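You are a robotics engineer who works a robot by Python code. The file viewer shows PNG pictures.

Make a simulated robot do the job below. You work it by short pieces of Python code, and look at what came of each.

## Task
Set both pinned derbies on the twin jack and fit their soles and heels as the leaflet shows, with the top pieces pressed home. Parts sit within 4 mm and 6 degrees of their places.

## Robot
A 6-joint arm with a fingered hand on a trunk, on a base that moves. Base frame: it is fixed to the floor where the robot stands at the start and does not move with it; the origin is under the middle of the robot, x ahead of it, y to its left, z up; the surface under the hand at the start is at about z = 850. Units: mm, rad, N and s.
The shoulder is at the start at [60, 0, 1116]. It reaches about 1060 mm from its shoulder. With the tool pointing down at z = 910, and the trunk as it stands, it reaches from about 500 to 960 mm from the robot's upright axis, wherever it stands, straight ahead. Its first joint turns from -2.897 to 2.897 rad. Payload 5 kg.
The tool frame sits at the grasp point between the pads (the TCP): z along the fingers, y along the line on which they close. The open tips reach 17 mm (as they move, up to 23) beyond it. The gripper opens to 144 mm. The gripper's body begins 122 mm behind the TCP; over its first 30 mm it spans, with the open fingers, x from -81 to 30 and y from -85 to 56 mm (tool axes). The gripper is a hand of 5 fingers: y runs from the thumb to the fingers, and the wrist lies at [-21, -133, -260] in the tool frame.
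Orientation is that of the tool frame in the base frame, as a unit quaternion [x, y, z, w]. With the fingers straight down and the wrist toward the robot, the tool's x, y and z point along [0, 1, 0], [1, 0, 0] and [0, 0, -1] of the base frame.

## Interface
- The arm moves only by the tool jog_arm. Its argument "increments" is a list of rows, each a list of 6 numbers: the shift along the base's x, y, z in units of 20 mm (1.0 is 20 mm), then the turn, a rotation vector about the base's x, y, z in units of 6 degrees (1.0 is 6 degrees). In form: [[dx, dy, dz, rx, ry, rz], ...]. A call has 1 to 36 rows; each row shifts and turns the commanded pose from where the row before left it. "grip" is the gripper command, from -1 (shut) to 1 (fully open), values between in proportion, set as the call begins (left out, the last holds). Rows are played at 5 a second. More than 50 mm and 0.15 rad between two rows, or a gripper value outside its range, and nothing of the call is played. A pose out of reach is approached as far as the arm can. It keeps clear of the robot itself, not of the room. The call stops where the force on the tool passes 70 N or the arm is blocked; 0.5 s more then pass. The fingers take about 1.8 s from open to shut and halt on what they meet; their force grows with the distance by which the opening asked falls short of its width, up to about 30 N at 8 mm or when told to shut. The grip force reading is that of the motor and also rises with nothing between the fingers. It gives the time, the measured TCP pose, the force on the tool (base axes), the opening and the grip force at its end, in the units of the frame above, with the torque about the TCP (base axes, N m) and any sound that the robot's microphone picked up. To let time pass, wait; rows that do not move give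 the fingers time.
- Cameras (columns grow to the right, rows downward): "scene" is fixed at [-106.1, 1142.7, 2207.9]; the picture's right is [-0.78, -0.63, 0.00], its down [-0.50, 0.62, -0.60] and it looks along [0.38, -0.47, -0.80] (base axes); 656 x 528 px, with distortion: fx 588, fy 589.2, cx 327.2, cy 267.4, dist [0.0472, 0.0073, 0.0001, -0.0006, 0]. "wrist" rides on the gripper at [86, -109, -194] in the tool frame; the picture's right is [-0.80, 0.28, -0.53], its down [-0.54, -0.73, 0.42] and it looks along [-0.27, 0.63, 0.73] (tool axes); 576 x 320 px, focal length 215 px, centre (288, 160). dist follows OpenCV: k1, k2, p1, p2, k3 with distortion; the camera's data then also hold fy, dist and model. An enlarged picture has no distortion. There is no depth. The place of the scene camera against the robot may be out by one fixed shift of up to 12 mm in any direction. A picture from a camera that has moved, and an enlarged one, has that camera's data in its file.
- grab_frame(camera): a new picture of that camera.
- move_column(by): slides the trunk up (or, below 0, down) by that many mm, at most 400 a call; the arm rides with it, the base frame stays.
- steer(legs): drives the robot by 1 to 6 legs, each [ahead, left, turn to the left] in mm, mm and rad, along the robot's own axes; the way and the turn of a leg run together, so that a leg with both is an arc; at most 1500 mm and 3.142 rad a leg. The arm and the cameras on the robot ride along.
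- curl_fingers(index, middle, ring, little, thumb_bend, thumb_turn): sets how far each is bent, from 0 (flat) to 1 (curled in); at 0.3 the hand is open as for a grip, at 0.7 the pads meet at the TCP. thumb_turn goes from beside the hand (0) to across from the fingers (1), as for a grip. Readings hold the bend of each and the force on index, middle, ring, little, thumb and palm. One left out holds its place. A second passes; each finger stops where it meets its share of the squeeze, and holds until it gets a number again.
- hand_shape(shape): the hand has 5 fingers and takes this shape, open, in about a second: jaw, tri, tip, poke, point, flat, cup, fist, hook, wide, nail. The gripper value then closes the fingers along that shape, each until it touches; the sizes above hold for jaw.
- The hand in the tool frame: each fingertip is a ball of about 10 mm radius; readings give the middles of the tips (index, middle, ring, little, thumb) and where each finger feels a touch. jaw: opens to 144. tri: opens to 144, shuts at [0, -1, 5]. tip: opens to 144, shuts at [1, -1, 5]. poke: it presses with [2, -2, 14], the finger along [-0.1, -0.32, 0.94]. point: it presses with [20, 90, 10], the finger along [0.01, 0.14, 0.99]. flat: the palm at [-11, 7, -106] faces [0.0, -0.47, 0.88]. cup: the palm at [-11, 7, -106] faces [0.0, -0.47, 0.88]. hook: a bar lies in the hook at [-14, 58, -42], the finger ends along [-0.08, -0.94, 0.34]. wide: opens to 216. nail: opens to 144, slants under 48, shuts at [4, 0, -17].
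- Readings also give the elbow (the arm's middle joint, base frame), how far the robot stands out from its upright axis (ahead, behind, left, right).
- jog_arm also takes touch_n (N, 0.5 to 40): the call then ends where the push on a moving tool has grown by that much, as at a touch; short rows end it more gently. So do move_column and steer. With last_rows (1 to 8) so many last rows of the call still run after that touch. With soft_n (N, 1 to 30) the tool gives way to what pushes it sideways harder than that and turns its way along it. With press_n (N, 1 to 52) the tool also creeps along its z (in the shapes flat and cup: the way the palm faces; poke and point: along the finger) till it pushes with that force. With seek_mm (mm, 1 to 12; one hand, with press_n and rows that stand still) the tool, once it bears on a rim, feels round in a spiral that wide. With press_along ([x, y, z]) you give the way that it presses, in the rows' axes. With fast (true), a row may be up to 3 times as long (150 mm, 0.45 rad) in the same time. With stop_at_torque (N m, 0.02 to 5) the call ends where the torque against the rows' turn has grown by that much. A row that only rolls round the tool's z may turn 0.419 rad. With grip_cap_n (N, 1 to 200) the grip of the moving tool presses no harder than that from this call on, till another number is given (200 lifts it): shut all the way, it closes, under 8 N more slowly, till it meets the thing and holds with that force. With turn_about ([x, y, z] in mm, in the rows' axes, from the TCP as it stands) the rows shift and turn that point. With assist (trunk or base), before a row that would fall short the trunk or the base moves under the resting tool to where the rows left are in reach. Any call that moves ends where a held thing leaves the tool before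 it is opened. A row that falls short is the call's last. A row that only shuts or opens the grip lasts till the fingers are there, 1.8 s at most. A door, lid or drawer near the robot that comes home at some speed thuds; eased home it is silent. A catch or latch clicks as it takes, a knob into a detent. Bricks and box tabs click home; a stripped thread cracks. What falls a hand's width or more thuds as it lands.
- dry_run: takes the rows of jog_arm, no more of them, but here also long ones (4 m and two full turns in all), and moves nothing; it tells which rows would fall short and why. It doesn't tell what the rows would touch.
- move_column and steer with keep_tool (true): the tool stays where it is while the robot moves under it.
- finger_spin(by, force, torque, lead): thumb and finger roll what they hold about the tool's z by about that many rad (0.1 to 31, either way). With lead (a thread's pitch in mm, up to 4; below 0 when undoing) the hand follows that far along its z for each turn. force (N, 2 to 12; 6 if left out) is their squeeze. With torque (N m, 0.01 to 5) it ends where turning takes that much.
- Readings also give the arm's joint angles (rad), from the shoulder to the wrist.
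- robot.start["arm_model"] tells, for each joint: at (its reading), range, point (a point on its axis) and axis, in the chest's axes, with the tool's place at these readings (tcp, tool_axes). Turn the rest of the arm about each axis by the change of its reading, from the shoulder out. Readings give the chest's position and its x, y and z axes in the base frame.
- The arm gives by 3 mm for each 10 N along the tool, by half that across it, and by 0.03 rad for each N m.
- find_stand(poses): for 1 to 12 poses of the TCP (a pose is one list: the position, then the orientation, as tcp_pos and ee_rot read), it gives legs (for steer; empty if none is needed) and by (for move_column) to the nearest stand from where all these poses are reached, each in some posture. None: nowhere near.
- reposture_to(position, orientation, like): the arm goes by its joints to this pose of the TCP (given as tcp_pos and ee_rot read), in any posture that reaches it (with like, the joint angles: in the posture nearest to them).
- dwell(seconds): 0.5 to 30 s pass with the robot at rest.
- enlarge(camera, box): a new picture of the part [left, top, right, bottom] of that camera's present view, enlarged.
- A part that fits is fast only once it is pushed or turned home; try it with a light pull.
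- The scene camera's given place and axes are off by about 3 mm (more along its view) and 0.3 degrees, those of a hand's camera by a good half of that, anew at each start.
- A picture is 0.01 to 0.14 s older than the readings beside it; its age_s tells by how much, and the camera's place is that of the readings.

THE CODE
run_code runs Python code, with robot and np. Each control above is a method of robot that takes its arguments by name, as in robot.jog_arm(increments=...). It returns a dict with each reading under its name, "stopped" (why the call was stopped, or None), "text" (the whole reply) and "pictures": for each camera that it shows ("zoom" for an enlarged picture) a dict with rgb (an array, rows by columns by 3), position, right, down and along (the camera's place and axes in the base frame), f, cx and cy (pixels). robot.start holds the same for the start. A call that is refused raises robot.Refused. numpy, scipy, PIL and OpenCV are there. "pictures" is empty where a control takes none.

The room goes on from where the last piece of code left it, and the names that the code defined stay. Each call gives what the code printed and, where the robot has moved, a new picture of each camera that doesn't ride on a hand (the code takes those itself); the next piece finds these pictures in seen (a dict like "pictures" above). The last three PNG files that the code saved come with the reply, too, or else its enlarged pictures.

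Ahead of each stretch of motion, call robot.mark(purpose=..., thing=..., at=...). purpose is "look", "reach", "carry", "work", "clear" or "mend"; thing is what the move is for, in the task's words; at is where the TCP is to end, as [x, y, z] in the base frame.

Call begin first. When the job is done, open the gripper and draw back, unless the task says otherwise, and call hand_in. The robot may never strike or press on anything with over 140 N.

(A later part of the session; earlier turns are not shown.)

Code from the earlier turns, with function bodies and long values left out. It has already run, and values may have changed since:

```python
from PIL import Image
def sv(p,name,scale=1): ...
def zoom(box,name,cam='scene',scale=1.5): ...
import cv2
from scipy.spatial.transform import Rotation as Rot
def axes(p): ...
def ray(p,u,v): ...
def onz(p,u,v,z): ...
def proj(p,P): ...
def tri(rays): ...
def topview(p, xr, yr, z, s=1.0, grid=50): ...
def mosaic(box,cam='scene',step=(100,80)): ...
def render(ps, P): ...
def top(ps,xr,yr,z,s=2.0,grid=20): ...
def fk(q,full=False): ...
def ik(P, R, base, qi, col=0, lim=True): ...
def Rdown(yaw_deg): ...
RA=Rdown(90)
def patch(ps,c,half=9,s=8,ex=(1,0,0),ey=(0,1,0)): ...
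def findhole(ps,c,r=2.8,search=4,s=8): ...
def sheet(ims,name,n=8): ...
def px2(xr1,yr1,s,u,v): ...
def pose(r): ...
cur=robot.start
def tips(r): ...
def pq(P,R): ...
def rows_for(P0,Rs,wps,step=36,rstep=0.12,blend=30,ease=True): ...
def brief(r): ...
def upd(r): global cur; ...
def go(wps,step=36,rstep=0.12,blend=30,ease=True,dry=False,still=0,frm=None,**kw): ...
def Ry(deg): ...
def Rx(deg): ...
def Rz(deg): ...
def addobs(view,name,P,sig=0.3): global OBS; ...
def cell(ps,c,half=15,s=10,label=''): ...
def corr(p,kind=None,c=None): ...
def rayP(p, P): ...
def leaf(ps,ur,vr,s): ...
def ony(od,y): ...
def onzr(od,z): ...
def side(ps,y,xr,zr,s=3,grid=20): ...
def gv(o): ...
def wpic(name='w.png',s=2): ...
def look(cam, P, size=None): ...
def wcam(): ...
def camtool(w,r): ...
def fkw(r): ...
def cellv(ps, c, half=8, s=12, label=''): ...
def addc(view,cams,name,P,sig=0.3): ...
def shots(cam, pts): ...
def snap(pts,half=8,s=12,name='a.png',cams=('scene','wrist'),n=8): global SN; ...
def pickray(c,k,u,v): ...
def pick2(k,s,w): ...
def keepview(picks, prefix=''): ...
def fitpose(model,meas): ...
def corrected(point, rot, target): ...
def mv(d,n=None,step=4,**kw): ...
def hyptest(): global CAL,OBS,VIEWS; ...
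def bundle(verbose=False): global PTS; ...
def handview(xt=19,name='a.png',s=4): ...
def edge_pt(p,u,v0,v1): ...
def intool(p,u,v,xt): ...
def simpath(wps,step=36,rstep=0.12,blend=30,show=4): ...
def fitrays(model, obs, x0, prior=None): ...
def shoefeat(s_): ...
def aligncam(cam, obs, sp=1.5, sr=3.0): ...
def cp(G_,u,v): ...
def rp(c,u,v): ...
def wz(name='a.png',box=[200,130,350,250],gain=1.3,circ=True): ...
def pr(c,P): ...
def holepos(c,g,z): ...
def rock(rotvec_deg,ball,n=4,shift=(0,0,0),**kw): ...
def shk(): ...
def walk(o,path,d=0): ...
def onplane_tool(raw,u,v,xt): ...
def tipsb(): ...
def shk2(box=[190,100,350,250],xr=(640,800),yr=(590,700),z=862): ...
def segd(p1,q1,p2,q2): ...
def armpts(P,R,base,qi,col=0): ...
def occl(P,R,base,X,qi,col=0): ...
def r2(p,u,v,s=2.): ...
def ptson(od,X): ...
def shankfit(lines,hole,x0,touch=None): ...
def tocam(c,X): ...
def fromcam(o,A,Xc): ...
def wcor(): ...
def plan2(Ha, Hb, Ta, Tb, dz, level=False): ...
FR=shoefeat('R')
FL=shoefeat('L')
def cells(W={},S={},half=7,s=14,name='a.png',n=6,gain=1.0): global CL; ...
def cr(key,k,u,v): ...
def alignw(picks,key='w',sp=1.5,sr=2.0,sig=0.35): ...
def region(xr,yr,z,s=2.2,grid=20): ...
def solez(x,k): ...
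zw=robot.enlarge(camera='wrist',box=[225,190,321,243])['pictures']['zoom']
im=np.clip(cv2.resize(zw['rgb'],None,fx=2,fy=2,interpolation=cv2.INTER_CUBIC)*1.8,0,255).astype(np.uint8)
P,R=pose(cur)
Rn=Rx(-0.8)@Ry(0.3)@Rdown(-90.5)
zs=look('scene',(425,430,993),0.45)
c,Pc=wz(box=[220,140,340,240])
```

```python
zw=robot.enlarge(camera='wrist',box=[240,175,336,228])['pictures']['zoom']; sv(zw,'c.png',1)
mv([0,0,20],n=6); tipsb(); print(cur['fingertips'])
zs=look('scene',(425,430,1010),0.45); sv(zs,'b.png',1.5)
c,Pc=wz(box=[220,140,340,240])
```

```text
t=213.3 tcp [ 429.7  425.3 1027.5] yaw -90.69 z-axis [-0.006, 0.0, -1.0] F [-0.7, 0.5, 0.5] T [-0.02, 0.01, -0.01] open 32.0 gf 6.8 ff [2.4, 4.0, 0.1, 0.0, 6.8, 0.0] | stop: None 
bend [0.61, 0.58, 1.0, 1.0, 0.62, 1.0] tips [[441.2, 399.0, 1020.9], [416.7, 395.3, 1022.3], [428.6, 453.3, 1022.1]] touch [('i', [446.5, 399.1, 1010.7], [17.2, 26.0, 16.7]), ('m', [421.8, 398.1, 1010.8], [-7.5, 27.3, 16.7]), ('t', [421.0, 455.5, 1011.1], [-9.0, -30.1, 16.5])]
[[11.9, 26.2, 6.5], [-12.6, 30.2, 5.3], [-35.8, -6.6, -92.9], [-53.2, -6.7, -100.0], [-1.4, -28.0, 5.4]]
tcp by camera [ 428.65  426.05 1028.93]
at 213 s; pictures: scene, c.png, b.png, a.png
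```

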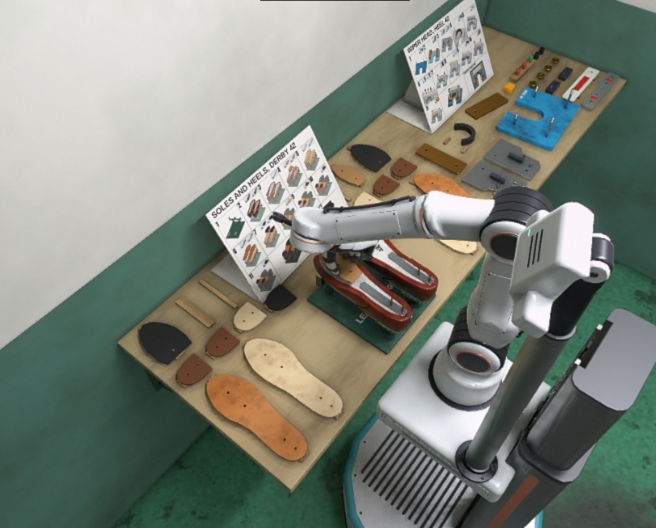

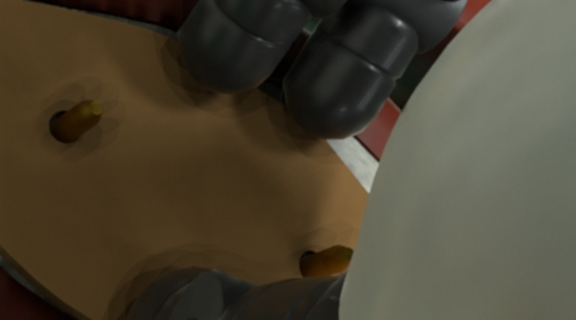

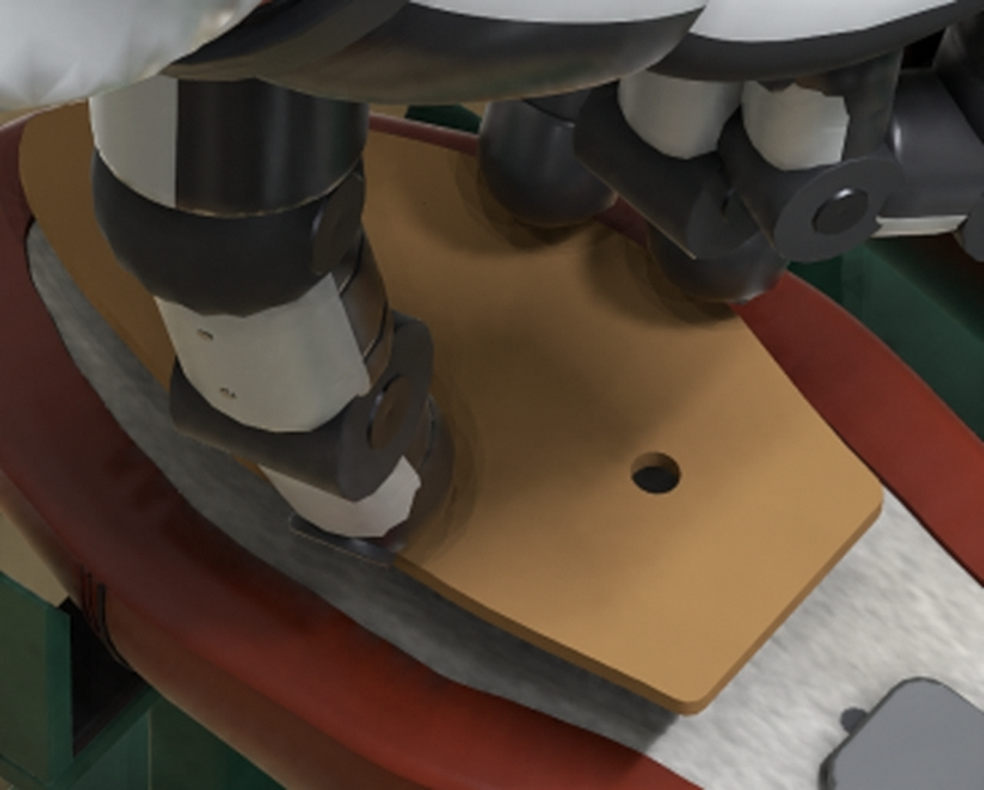

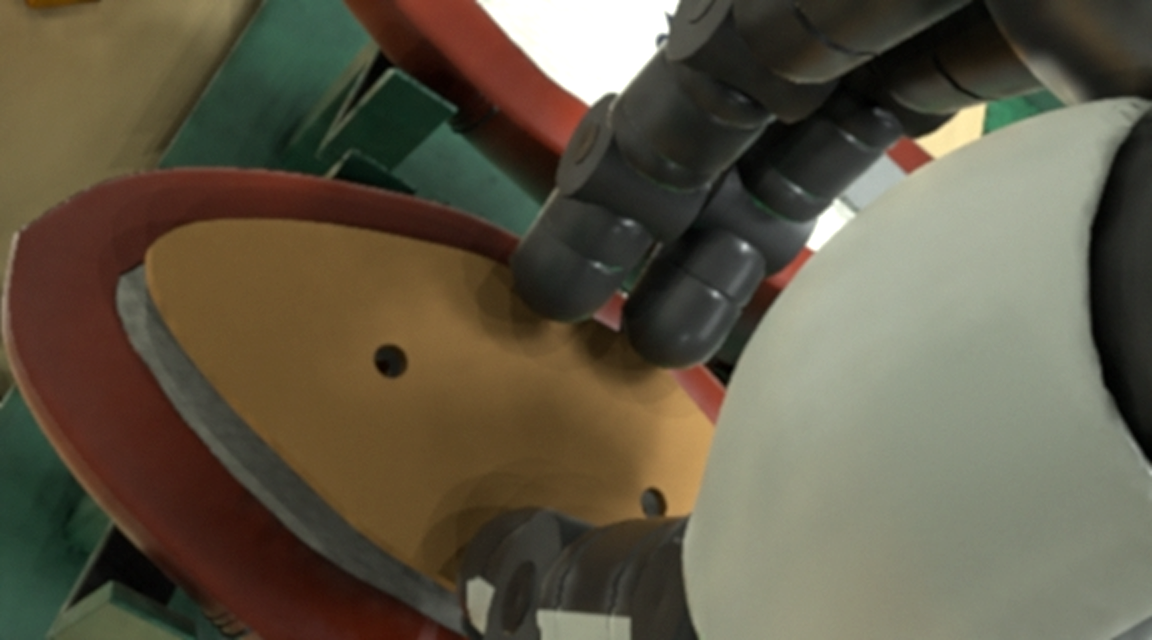

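```python
robot.mark(purpose='carry',thing='right filler',at=[429,306,1010])
c_=wcor(); h0=findhole(c,(460,427.3,1012),r=3.15,search=4)[0]; h1=findhole(c,(404,427.3,1013),r=3.15,search=4)[0]; print(h0,h1)
IH={'h0':tocam(c,h0),'h1':tocam(c,h1)}
P,R=pose(cur)
Rn=Rz(0.45)@R
go([(P+[0,-15,8],R),(P+[0,-105,8],Rn),(P+[-0.2,-119.2,0.5],Rn)],step=24,blend=10); tipsb()
c_=wcor(); H={k:fromcam(c_['position'],axes(c_),v) for k,v in IH.items()}; print(H)
cells(W={'h0':H['h0'],'h1':H['h1'],'Rt2':FR['t2'],'Rt3':FR['t3'],'Lt0':FL['t0'],'Lt1':FL['t1'],'Lb0':FL['b0']},S={'h1':H['h1'],'h0':H['h0'],'Rt2':FR['t2']},n=5)
```

```text
[ 460.62  428.05 1012.  ] [ 405.38  427.18 1013.  ]
t=215.6 tcp [ 430.5  307.3 1028.6] yaw -90.34 z-axis [-0.004, 0.004, -1.0] F [0.2, -0.4, -0.5] T [0.0, 0.03, 0.0] open 32.0 gf 7.0 ff [2.3, 4.0, 0.0, 0.0, 6.6, 0.0] | stop: None 
bend [0.61, 0.58, 1.0, 1.0, 0.62, 1.0] tips [[442.2, 281.1, 1021.9], [417.7, 277.2, 1023.2], [429.2, 335.3, 1023.3]] touch [('i', [448.3, 281.0, 1011.4], [18.0, 26.3, 17.0]), ('m', [423.4, 280.5, 1010.9], [-6.9, 26.9, 17.6]), ('t', [420.5, 337.2, 1012.9], [-10.1, -29.8, 15.9])]
{'h0': array([ 462.95,  310.83, 1013.01]), 'h1': array([ 407.7 ,  309.56, 1014.01])}
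at 216 s; pictures: scene, a.png
```

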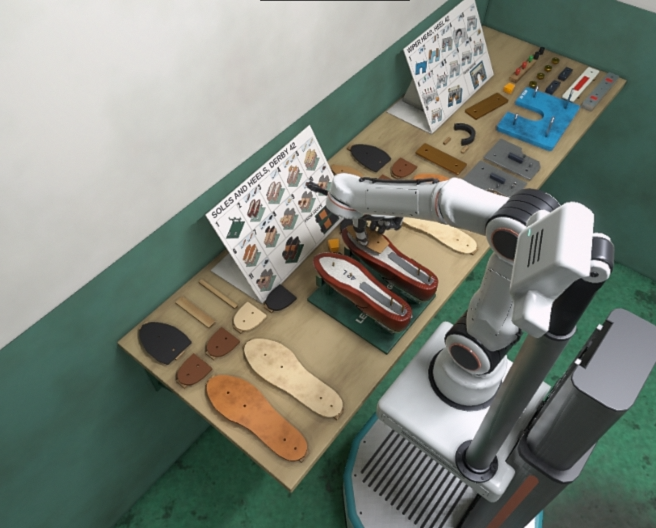

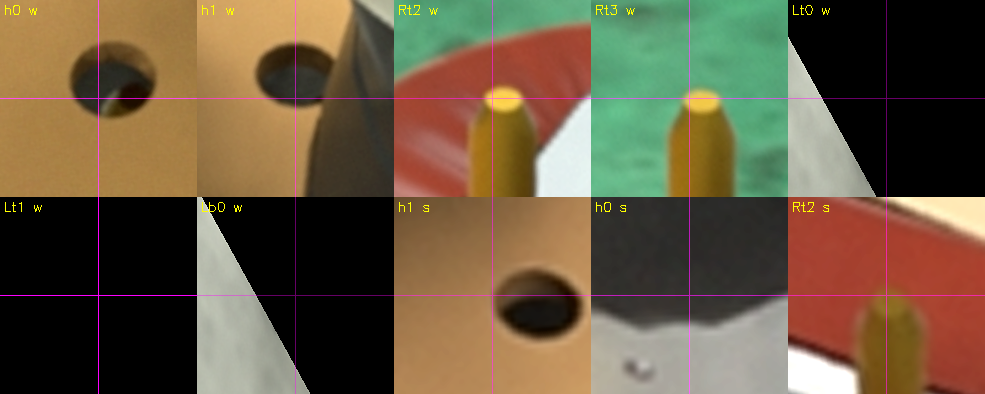

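```python
mw,ow,Aw=alignw({'Rt2':(504,99),'Rt3':(701,101)},sp=1.5,sr=1.0)
h1,e=tri([mw(cr('w','h1',297,74)),cr('s','h1',538,303)]); print(h1,e)
def atdist(od,X,L,near):
    o,d=od; b=d@(o-X); c0=(o-X)@(o-X)-L*L; ts=-b+np.array([-1,1])*np.sqrt(max(0,b*b-c0)); Q=[o+d*t_ for t_ in ts]; return min(Q,key=lambda q:np.linalg.norm(q-near))
def atz(od,z): return od[0]+od[1]*(z-od[0][2])/od[1][2]
od=mw(cr('w','h0',113,79)); print(atdist(od,h1,56.1,H['h0']),atz(od,h1[2]-1.2)); print(FR['t0'],FR['t1'])
```

```text
align [ 0.3  -0.73  0.15 -0.08  0.01  0.1 ] res [0.08 0.09]
[ 405.4   306.64 1011.97] [0.33, 0.33]
[ 461.45  308.87 1012.59] [ 460.99  307.95 1010.77]
[ 459.42  307.94 1004.89] [ 403.36  307.62 1005.83]
at 216 s; pictures: none, as the robot has not moved
```

```python
Pn,Rn=plan2(np.array([461.3,308.45,1012.]),np.array([405.35,306.7,1012.]),FR['t0'],FR['t1'],5.5)
go([(Pn,Rn)],step=3); 
mv([0,0,-8],n=4,touch_n=3); tipsb()
zw=robot.enlarge(camera='wrist',box=[240,175,336,228])['pictures']['zoom']; sv(zw,'c.png',1.5)
zs=look('scene',(415,307,1005),0.4); sv(zs,'b.png',1)
```

```text
t=216.1 tcp [ 428.1  306.9 1026.9] yaw -91.83 z-axis [-0.002, 0.006, -1.0] F [-0.4, -0.1, -0.4] T [0.0, -0.03, -0.01] open 32.0 gf 7.0 ff [2.4, 4.1, 0.0, 0.1, 6.7, 0.1] | stop: None 
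t=217.4 tcp [ 428.3  307.1 1018.8] yaw -91.72 z-axis [-0.002, 0.006, -1.0] F [-0.5, 0.8, 0.9] T [-0.02, -0.01, 0.02] open 32.0 gf 7.2 ff [2.4, 3.9, 0.1, 0.0, 6.7, 0.0] | stop: None 
bend [0.61, 0.58, 1.0, 1.0, 0.62, 1.0] tips [[439.4, 280.6, 1012.1], [414.8, 277.3, 1013.3], [427.7, 335.2, 1013.6]] touch [('i', [445.0, 280.9, 1001.6], [17.5, 25.8, 17.0]), ('m', [420.6, 281.2, 1001.5], [-6.9, 26.2, 17.2]), ('t', [420.0, 337.1, 1003.1], [-9.2, -29.6, 15.9])]
at 217 s; pictures: scene, c.png, b.png
```

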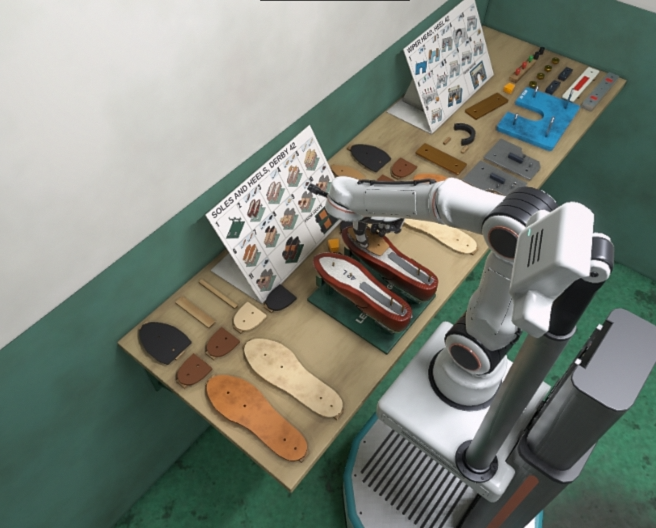

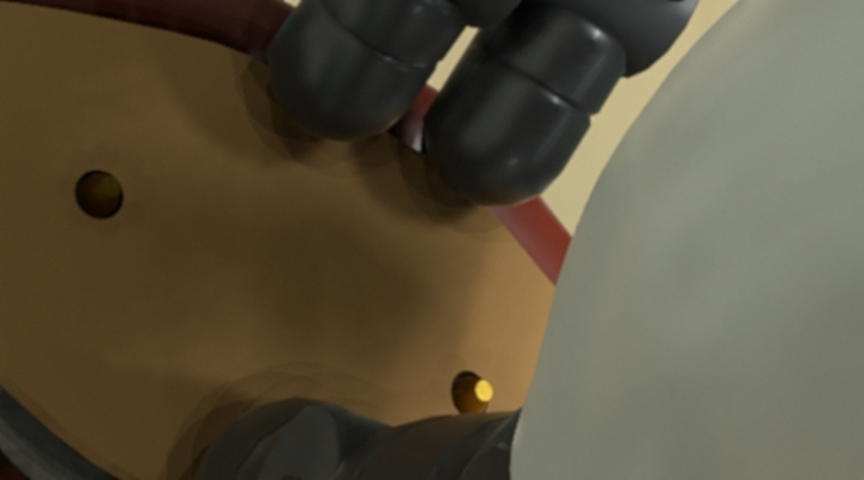

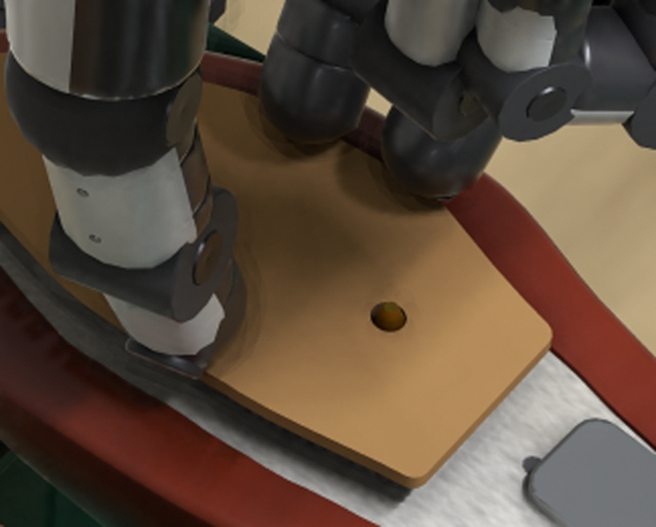

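```python
mv([0,0,-9],n=3,touch_n=3); tipsb()
robot.mark(purpose='clear',thing='right filler',at=[428,307,1060])
upd(robot.jog_arm(increments=[[0]*6,[0]*6,[0,0,0.1,0,0,0],[0,0,0.6,0,0,0],[0,0,1.2,0,0,0],[0,0,0.7,0,0,0]],grip=gv(76))); tipsb()
c,Pc=wz(box=[200,130,350,280])
Image.fromarray(top(c,(365,525),(254,361),993.5,5,10)).save('b.png')
```

```text
t=218.4 tcp [ 428.3  306.8 1011.3] yaw -91.72 z-axis [-0.004, 0.006, -1.0] F [0.7, -0.1, 0.0] T [-0.03, 0.0, 0.0] open 32.1 gf 7.4 ff [2.2, 4.6, 0.0, 0.0, 6.6, 0.1] | stop: None 
bend [0.61, 0.58, 1.0, 1.0, 0.62, 1.0] tips [[439.4, 280.3, 1004.6], [414.8, 277.0, 1005.9], [427.7, 334.9, 1006.1]] touch [('i', [445.6, 279.8, 994.3], [18.2, 26.6, 16.8]), ('m', [419.4, 280.1, 994.5], [-8.0, 27.1, 16.7]), ('t', [419.3, 336.7, 995.3], [-9.8, -29.5, 16.2])]
t=220.8 tcp [ 426.3  306.7 1063. ] yaw -91.72 z-axis [-0.002, 0.006, -1.0] F [0.4, -0.2, -0.4] T [0.0, -0.01, 0.0] open 75.8 gf 0.0 ff [0.0, 0.0, 0.0, 0.1, 0.1, 0.0] | stop: None 
bend [0.49, 0.49, 0.95, 0.96, 0.49, 1.0] tips [[437.0, 258.9, 1055.9], [413.0, 259.3, 1056.2], [426.7, 356.7, 1059.1]] touch []
tcp by camera [ 426.62  307.41 1063.84]
at 221 s; pictures: scene, a.png, b.png
```

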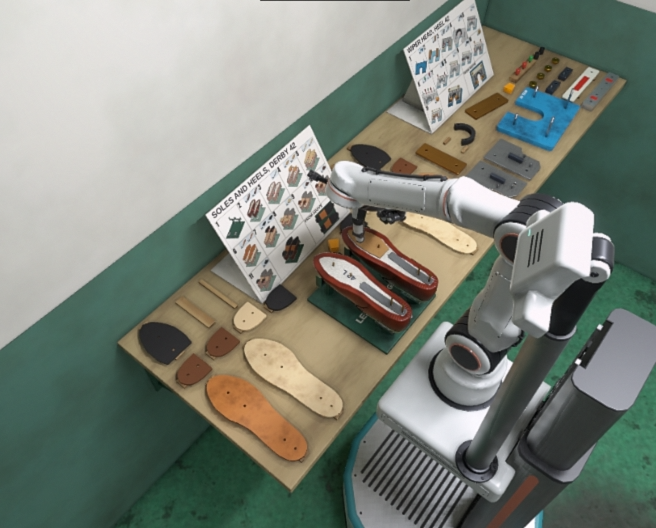

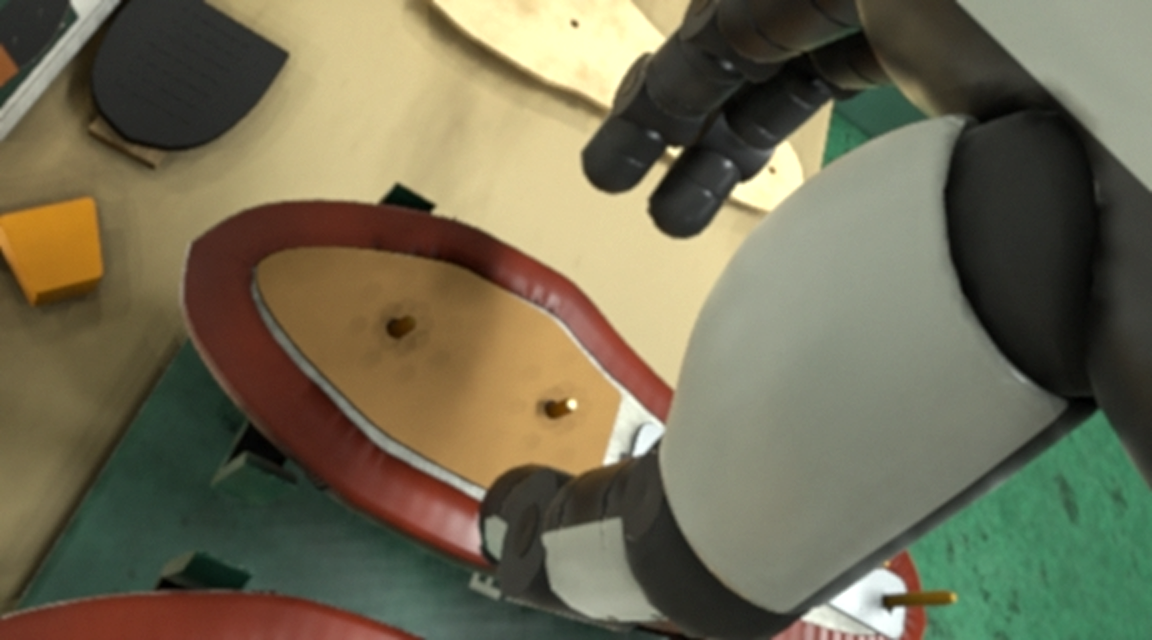

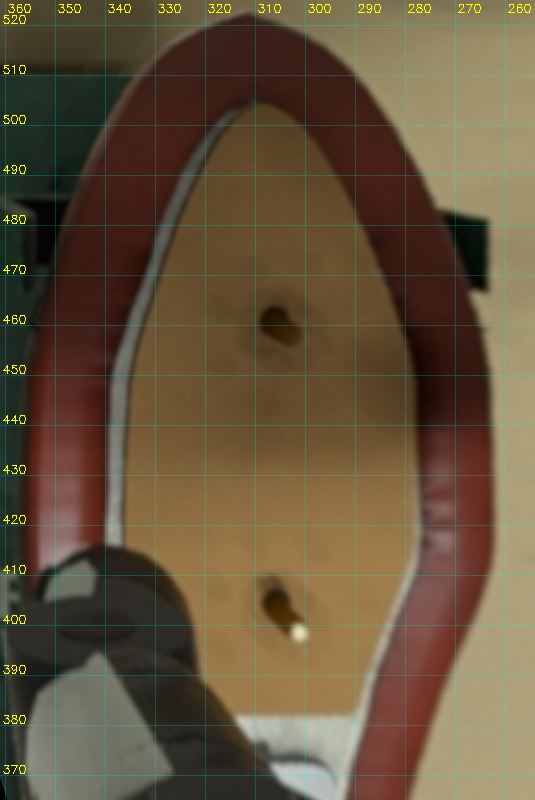

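```python
robot.mark(purpose='reach',thing='left filler',at=[706,31,869])
upd(robot.steer(legs=[[-12,-412,0]])); print(cur['robot x, y, heading'])
RAf=Rx(1.3)@RA
wps=[([520,-40,1050],Rdown(-20)),([620,15,985],Rdown(60)),([690,30,925],RAf),([705,31,895],RAf)]
simpath(wps,step=36,rstep=0.14,blend=30,show=3)
```

```text
t=223.4 tcp [ 416.3  -96.8 1062. ] yaw -91.26 z-axis [-0.002, 0.004, -1.0] F [0.5, 0.4, 0.4] T [-0.02, -0.01, 0.0] open 75.8 gf 0.1 ff [0.0, 0.0, 0.1, 0.1, 0.0, 0.0] | stop: None 
[-30.4, 50.6, 0.003]
0 [ 422.02  -93.67 1061.34] [ 0.03 -0.17  0.    2.2  -1.1   1.37  1.42] 0.0
3 [ 456.36  -74.86 1057.36] [ 0.04 -0.21  0.    2.25 -1.02  1.05  1.2 ] 0.0
6 [ 490.7   -56.05 1053.39] [ 0.11 -0.21  0.    2.27 -0.81  0.72  0.84] 0.0
9 [ 524.2   -37.69 1046.8 ] [ 0.19 -0.14  0.    2.22 -0.27  0.49  0.09] 0.0
12 [ 553.82  -21.4  1028.02] [ 0.27 -0.    0.    2.13  0.39  0.54 -0.94] 0.0
15 [ 583.31   -5.18 1008.85] [ 0.31  0.18  0.    1.96  0.56  0.81 -1.58] 0.0
18 [612.95  11.02 989.52] [ 0.3   0.4   0.    1.71  0.47  1.12 -1.98] 0.0
21 [661.59  23.91 949.35] [ 0.26  0.71  0.    1.33  0.28  1.46 -2.32] 0.0
24 [705.  31. 895.] [ 0.22  1.    0.    0.96  0.16  1.67 -2.49] 0.0
max joint step 0.3583607578671846
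at 223 s; pictures: scene
```

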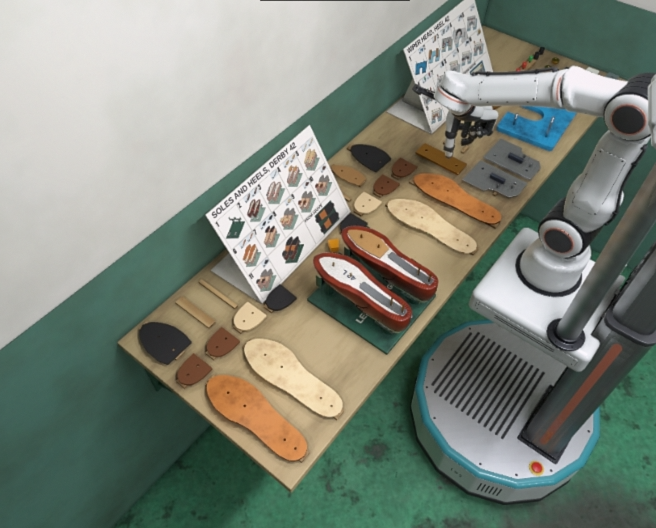

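```python
go(wps,step=36,rstep=0.14,blend=30); print(cur['stands out'])
c,Pc=wz(box=[170,100,370,290])
Image.fromarray(top(c,(640,800),(-30,100),864.5,6,10)).save('b.png')
```

```text
t=229.0 tcp [704.9  28.6 894.1] yaw 90.11 z-axis [-0.0, 0.02, -1.0] F [0.0, -0.1, 0.5] T [-0.01, 0.02, 0.0] open 75.8 gf 0.0 ff [0.0, 0.0, 0.1, 0.0, 0.1, 0.0] | stop: None 
[826.0, 319.0, 319.0, 319.0]
tcp by camera [705.88  30.02 894.81]
at 229 s; pictures: scene, a.png, b.png
```

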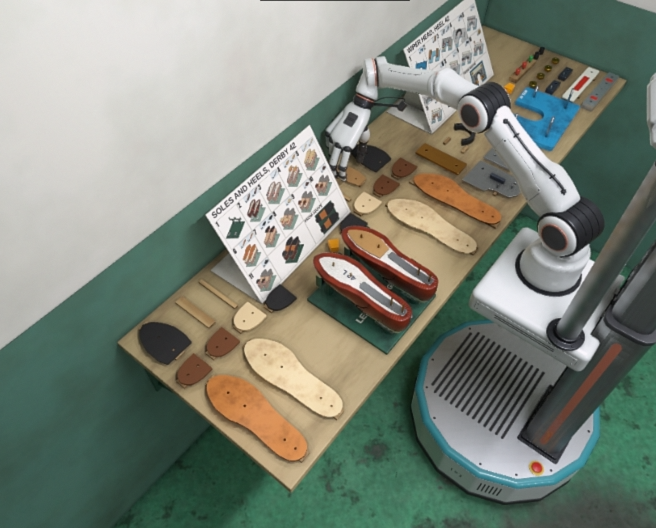

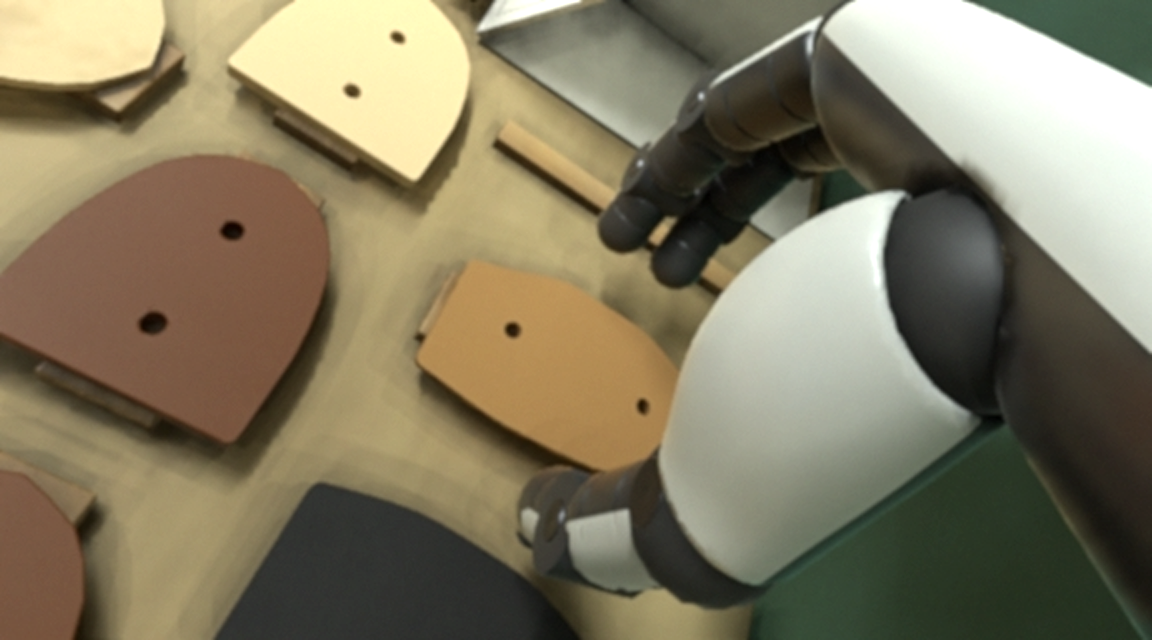

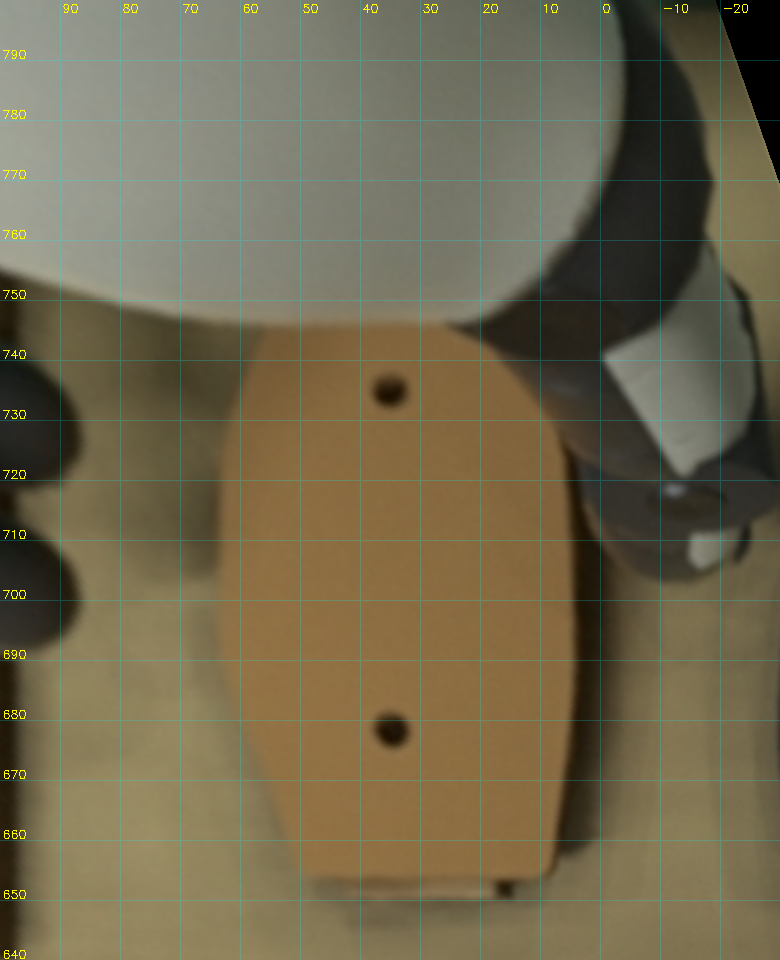

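```python
P,R=pose(cur)
go([(P+[1,4,-19],RAf)],step=10); 
mv([0,0,-6,],n=3,touch_n=3); tipsb()
upd(robot.jog_arm(increments=[[0]*6,[0]*6],grip=-1,grip_cap_n=14)); tipsb(); print(cur['fingertips'])
zw=robot.enlarge(camera='wrist',box=[240,175,336,228])['pictures']['zoom']; cw=corr(zw)
Image.fromarray(top(cw,(665,750),(12,57),864.5,12,5)).save('b.png'); sv(zw,'a.png',1.5)
```

```text
t=230.3 tcp [705.4  32.8 875.2] yaw 90.11 z-axis [-0.0, 0.022, -1.0] F [-0.4, 0.2, -0.4] T [0.02, 0.0, -0.01] open 75.8 gf 0.0 ff [0.0, 0.0, 0.0, 0.0, 0.1, 0.0] | stop: None 
t=231.4 tcp [704.9  34.  869.8] yaw 90.11 z-axis [-0.0, 0.022, -1.0] F [-0.2, 0.4, 0.3] T [0.02, 0.0, 0.01] open 75.8 gf 0.1 ff [0.0, 0.0, 0.1, 0.0, 0.1, 0.1] | stop: None 
bend [0.49, 0.49, 0.95, 0.96, 0.49, 1.0] tips [[692.7, 81.6, 864.0], [716.7, 82.0, 864.4], [706.1, -15.9, 864.5]] touch []
t=233.5 tcp [705.   34.  869.9] yaw 90.11 z-axis [-0.0, 0.022, -1.0] F [-1.2, -0.2, -0.9] T [-0.02, 0.0, 0.0] open 51.0 gf 14.0 ff [6.6, 6.7, 0.0, 0.1, 13.4, 0.0] | stop: None 
bend [0.56, 0.57, 1.0, 1.0, 0.55, 1.0] tips [[693.1, 68.7, 864.3], [717.5, 67.9, 865.6], [704.0, -4.9, 865.2]] touch [('i', [693.1, 60.6, 864.5], [11.8, 26.5, 6.0]), ('m', [717.2, 60.9, 864.5], [-12.3, 26.7, 6.0]), ('t', [704.3, 3.6, 864.7], [0.8, -30.5, 4.5])]
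[[11.8, 34.6, 6.4], [-12.6, 33.8, 5.0], [-34.9, -10.1, -89.5], [-50.5, -9.8, -97.3], [1.1, -39.0, 3.8]]
at 234 s; pictures: scene, b.png, a.png
```

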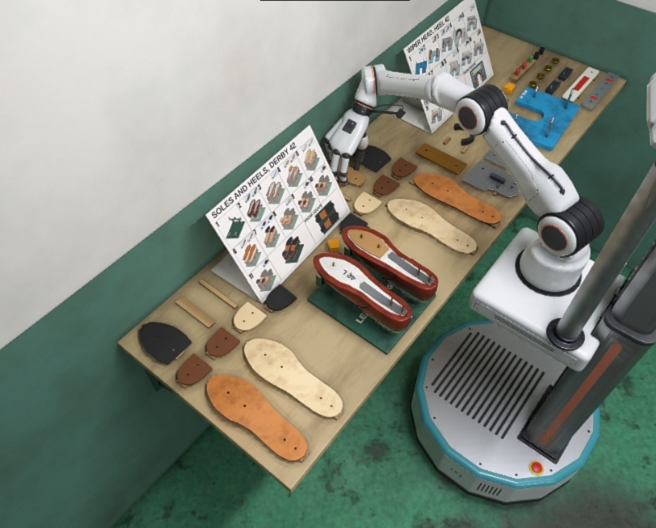

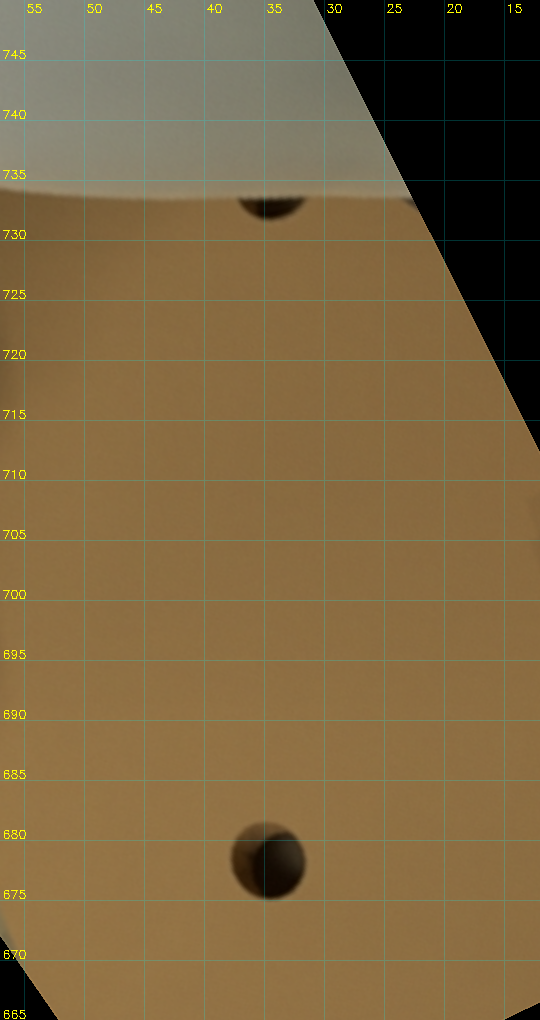

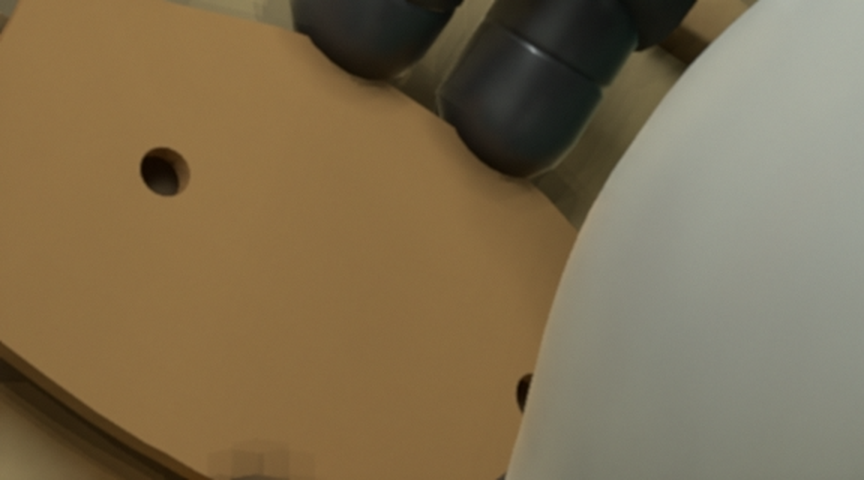

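```python
IH={'h0':tocam(cw,[734.8,34.4,864.7])*56.2/56.5,'h1':tocam(cw,[678.3,34.6,864.3])*56.2/56.5}
def held(o=None,A=None):
    if o is None: c_=wcor(); o,A=c_['position'],axes(c_)
    return {k:fromcam(o,A,v) for k,v in IH.items()}
H=held(cw['position'],axes(cw))
Pn,Rn=plan2(H['h0'],H['h1'],FL['t0'],FL['t1'],9); print(Pn)
robot.mark(purpose='carry',thing='left filler',at=[float(x) for x in Pn-[0,0,10]])
P,R=pose(cur)
go([(P+[0,0,25],R),([540,55,1010],R),([450,280,1050],Rn),(Pn+[0,-20,25],Rn),(Pn,Rn)],step=36,blend=30); tipsb()
H=held(); print(H)
cells(W={'h1':H['h1'],'Lt2':FL['t2'],'Lt3':FL['t3'],'Ld0':FL['d0']},S={'h1':H['h1'],'h0':H['h0']},n=6)
c,Pc=wz('b.png',box=[120,60,370,290])
```

```text
[ 430.53  427.07 1018.78]
t=238.4 tcp [ 431.4  427.5 1020.2] yaw 89.65 z-axis [-0.002, 0.024, -1.0] F [-0.2, 0.2, 0.0] T [0.02, -0.01, -0.01] open 50.8 gf 14.0 ff [6.9, 6.2, 0.0, 0.0, 13.3, 0.0] | stop: None 
bend [0.56, 0.57, 1.0, 1.0, 0.55, 1.0] tips [[419.8, 462.3, 1014.7], [444.9, 460.8, 1014.8], [430.6, 387.9, 1015.2]] touch [('i', [418.6, 455.1, 1015.0], [13.0, 27.4, 5.9]), ('m', [442.8, 454.5, 1014.1], [-11.3, 26.9, 6.7]), ('t', [429.2, 397.0, 1015.9], [2.0, -30.6, 3.6])]
{'h0': array([ 458.55,  425.18, 1015.32]), 'h1': array([ 402.35,  425.68, 1015.02])}
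tcp by camera [ 431.48  428.4  1020.38]
at 238 s; pictures: scene, a.png, b.png
```

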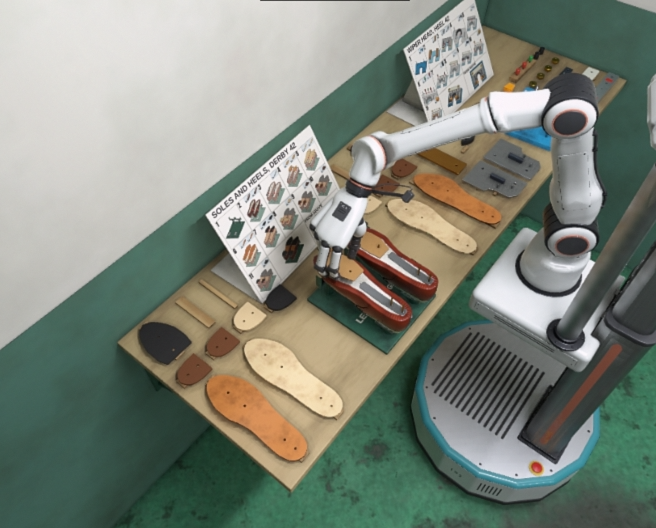

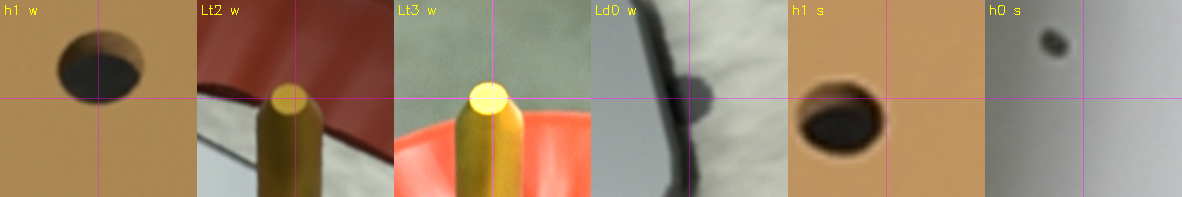

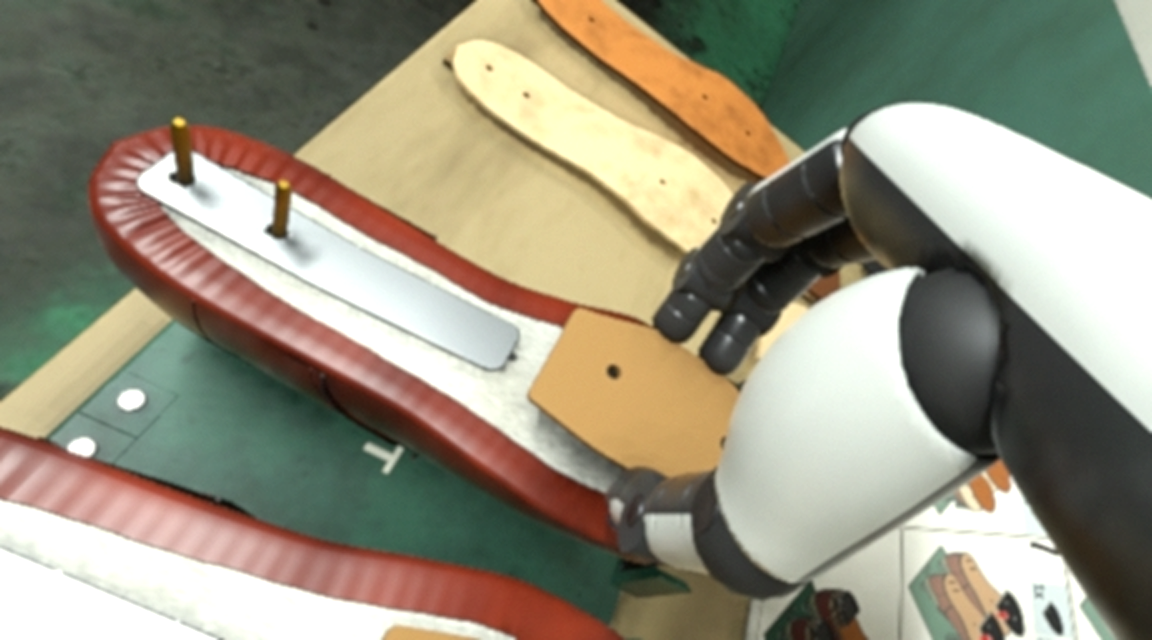

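```python
mw,ow,Aw=alignw({'Lt2':(289,99),'Lt3':(489,98),'Ld0':(688,99)},sp=1.5,sr=1.5)
H=held(ow,Aw); print(H)
print(tri([mw(cr('w','h1',100,67)),cr('s','h1',841,117)]))
def wcor(): return corr(robot.grab_frame(camera='wrist')['pictures']['wrist'])
print(held())
```

```text
align [ 0.16  0.22 -0.12 -0.01  0.07 -0.14] res [0.17 0.07 0.1 ]
{'h0': array([ 460.07,  427.33, 1014.37]), 'h1': array([ 403.87,  427.99, 1014.01])}
(array([ 404.13,  428.52, 1014.36]), [0.15, 0.15])
{'h0': array([ 459.91,  427.12, 1014.5 ]), 'h1': array([ 403.71,  427.77, 1014.13])}
at 238 s; pictures: none, as the robot has not moved
```

```python
def lower(shift,yawdeg,about,dz,n,touch=4,first=2.0):
    P,R=pose(cur); rot=Rot.from_rotvec([0,0,yawdeg],degrees=True); Pn,Rn=corrected(np.array(about,float),rot,np.array(about,float)+[shift[0],shift[1],-first])
    rows=[[float(x) for x in (Pn-P)/20]+[0,0,yawdeg/6]]+[[0,0,-(dz-first)/n/20,0,0,0]]*n
    return upd(robot.jog_arm(increments=rows,touch_n=touch))
lower((-0.5,-1.1),0.6,[432,428,1014],15,5); tipsb()
zw=robot.enlarge(camera='wrist',box=[240,175,336,228])['pictures']['zoom']; sv(zw,'c.png',1.5)
zs=look('scene',(415,427,1005),0.4); sv(zs,'b.png',1)
```

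```text
t=240.2 tcp [ 431.4  426.7 1008.6] yaw 90.23 z-axis [-0.002, 0.018, -1.0] F [0.2, -1.3, 1.8] T [-0.05, -0.03, 0.01] open 50.5 gf 13.8 ff [6.9, 6.2, 0.0, 0.0, 15.4, 0.1] | stop: stopped in row 6: the force on the tool changed by as much as was asked; the commanded pose now lies on the row's line, as far along as the tool got 
bend [0.56, 0.57, 1.0, 1.0, 0.55, 1.0] tips [[419.4, 460.9, 1004.1], [444.6, 460.1, 1003.0], [430.9, 387.1, 1003.8]] touch [('i', [417.6, 453.3, 1003.7], [13.7, 26.6, 5.4]), ('m', [443.3, 452.9, 1002.1], [-12.0, 26.0, 6.9]), ('t', [429.3, 394.4, 1002.4], [2.2, -32.4, 5.6])]
at 240 s; pictures: scene, c.png, b.png
```

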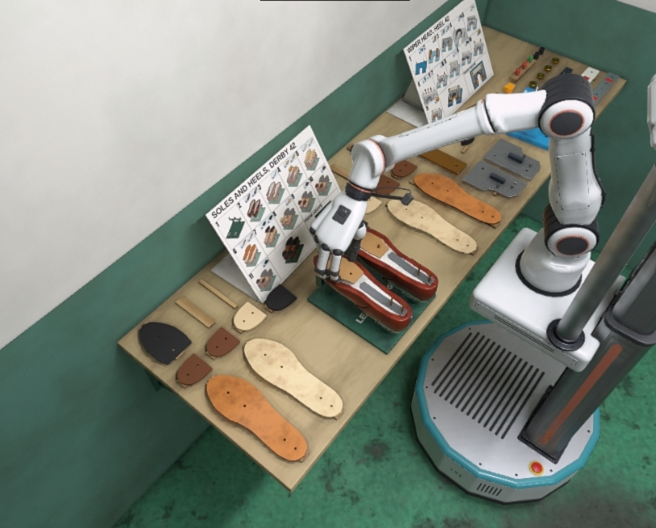

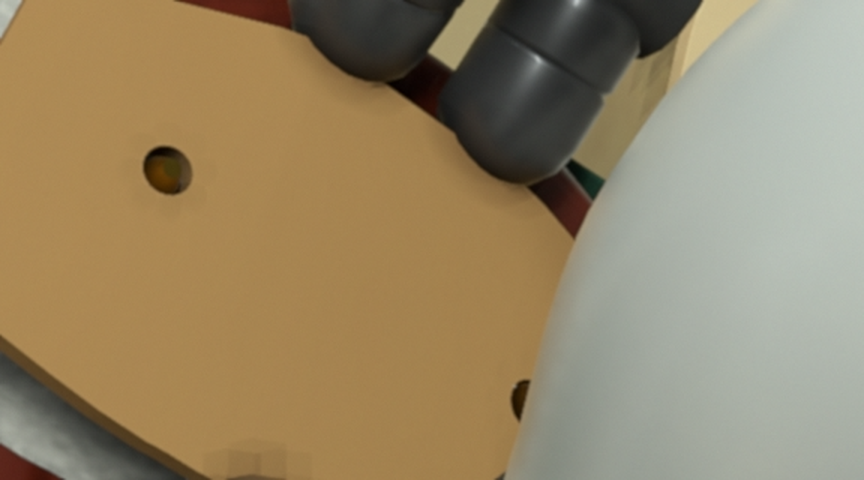

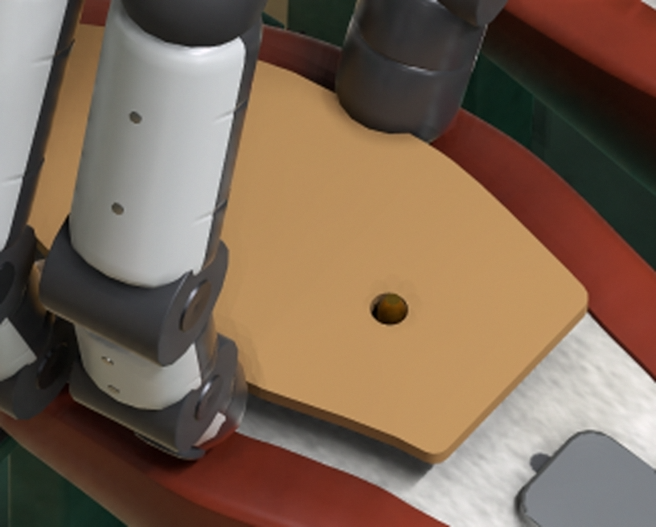

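```python
robot.mark(purpose='clear',thing='left filler',at=[431,427,1045])
upd(robot.jog_arm(increments=[[0]*6,[0]*6,[0]*6],grip=gv(72)))
zs=look('scene',(425,427,995),0.6); sv(zs,'c.png',1.2)
robot.mark(purpose='reach',thing='right midsole',at=[375,690,872])
RS_=Rx(1.0)@Ry(-4.5)@RA
P,R=pose(cur)
go([(P+[0,0,40],R),([400,600,1030],RS_),([375,690,945],RS_),([375,690,897],RS_)],step=36,blend=30,grip=gv(96))
c,Pc=wz(box=[120,60,370,290])
Image.fromarray(top(c,(220,440),(620,760),867,4,10)).save('b.png')
```

```text
t=242.3 tcp [ 431.4  426.6 1008.3] yaw 90.23 z-axis [-0.002, 0.02, -1.0] F [0.1, -0.4, 0.5] T [0.05, 0.01, 0.0] open 71.6 gf 0.1 ff [0.0, 0.1, 0.0, 0.1, 0.0, 0.0] | stop: None 
t=245.2 tcp [374.1 690.1 897.3] yaw 90.62 z-axis [0.078, 0.02, -0.997] F [-0.5, 0.0, -0.3] T [-0.02, -0.02, -0.02] open 95.1 gf 0.1 ff [0.0, 0.1, 0.1, 0.0, 0.0, 0.1] | stop: None 
tcp by camera [375.14 690.61 898.89]
at 245 s; pictures: scene, c.png, a.png, b.png
```

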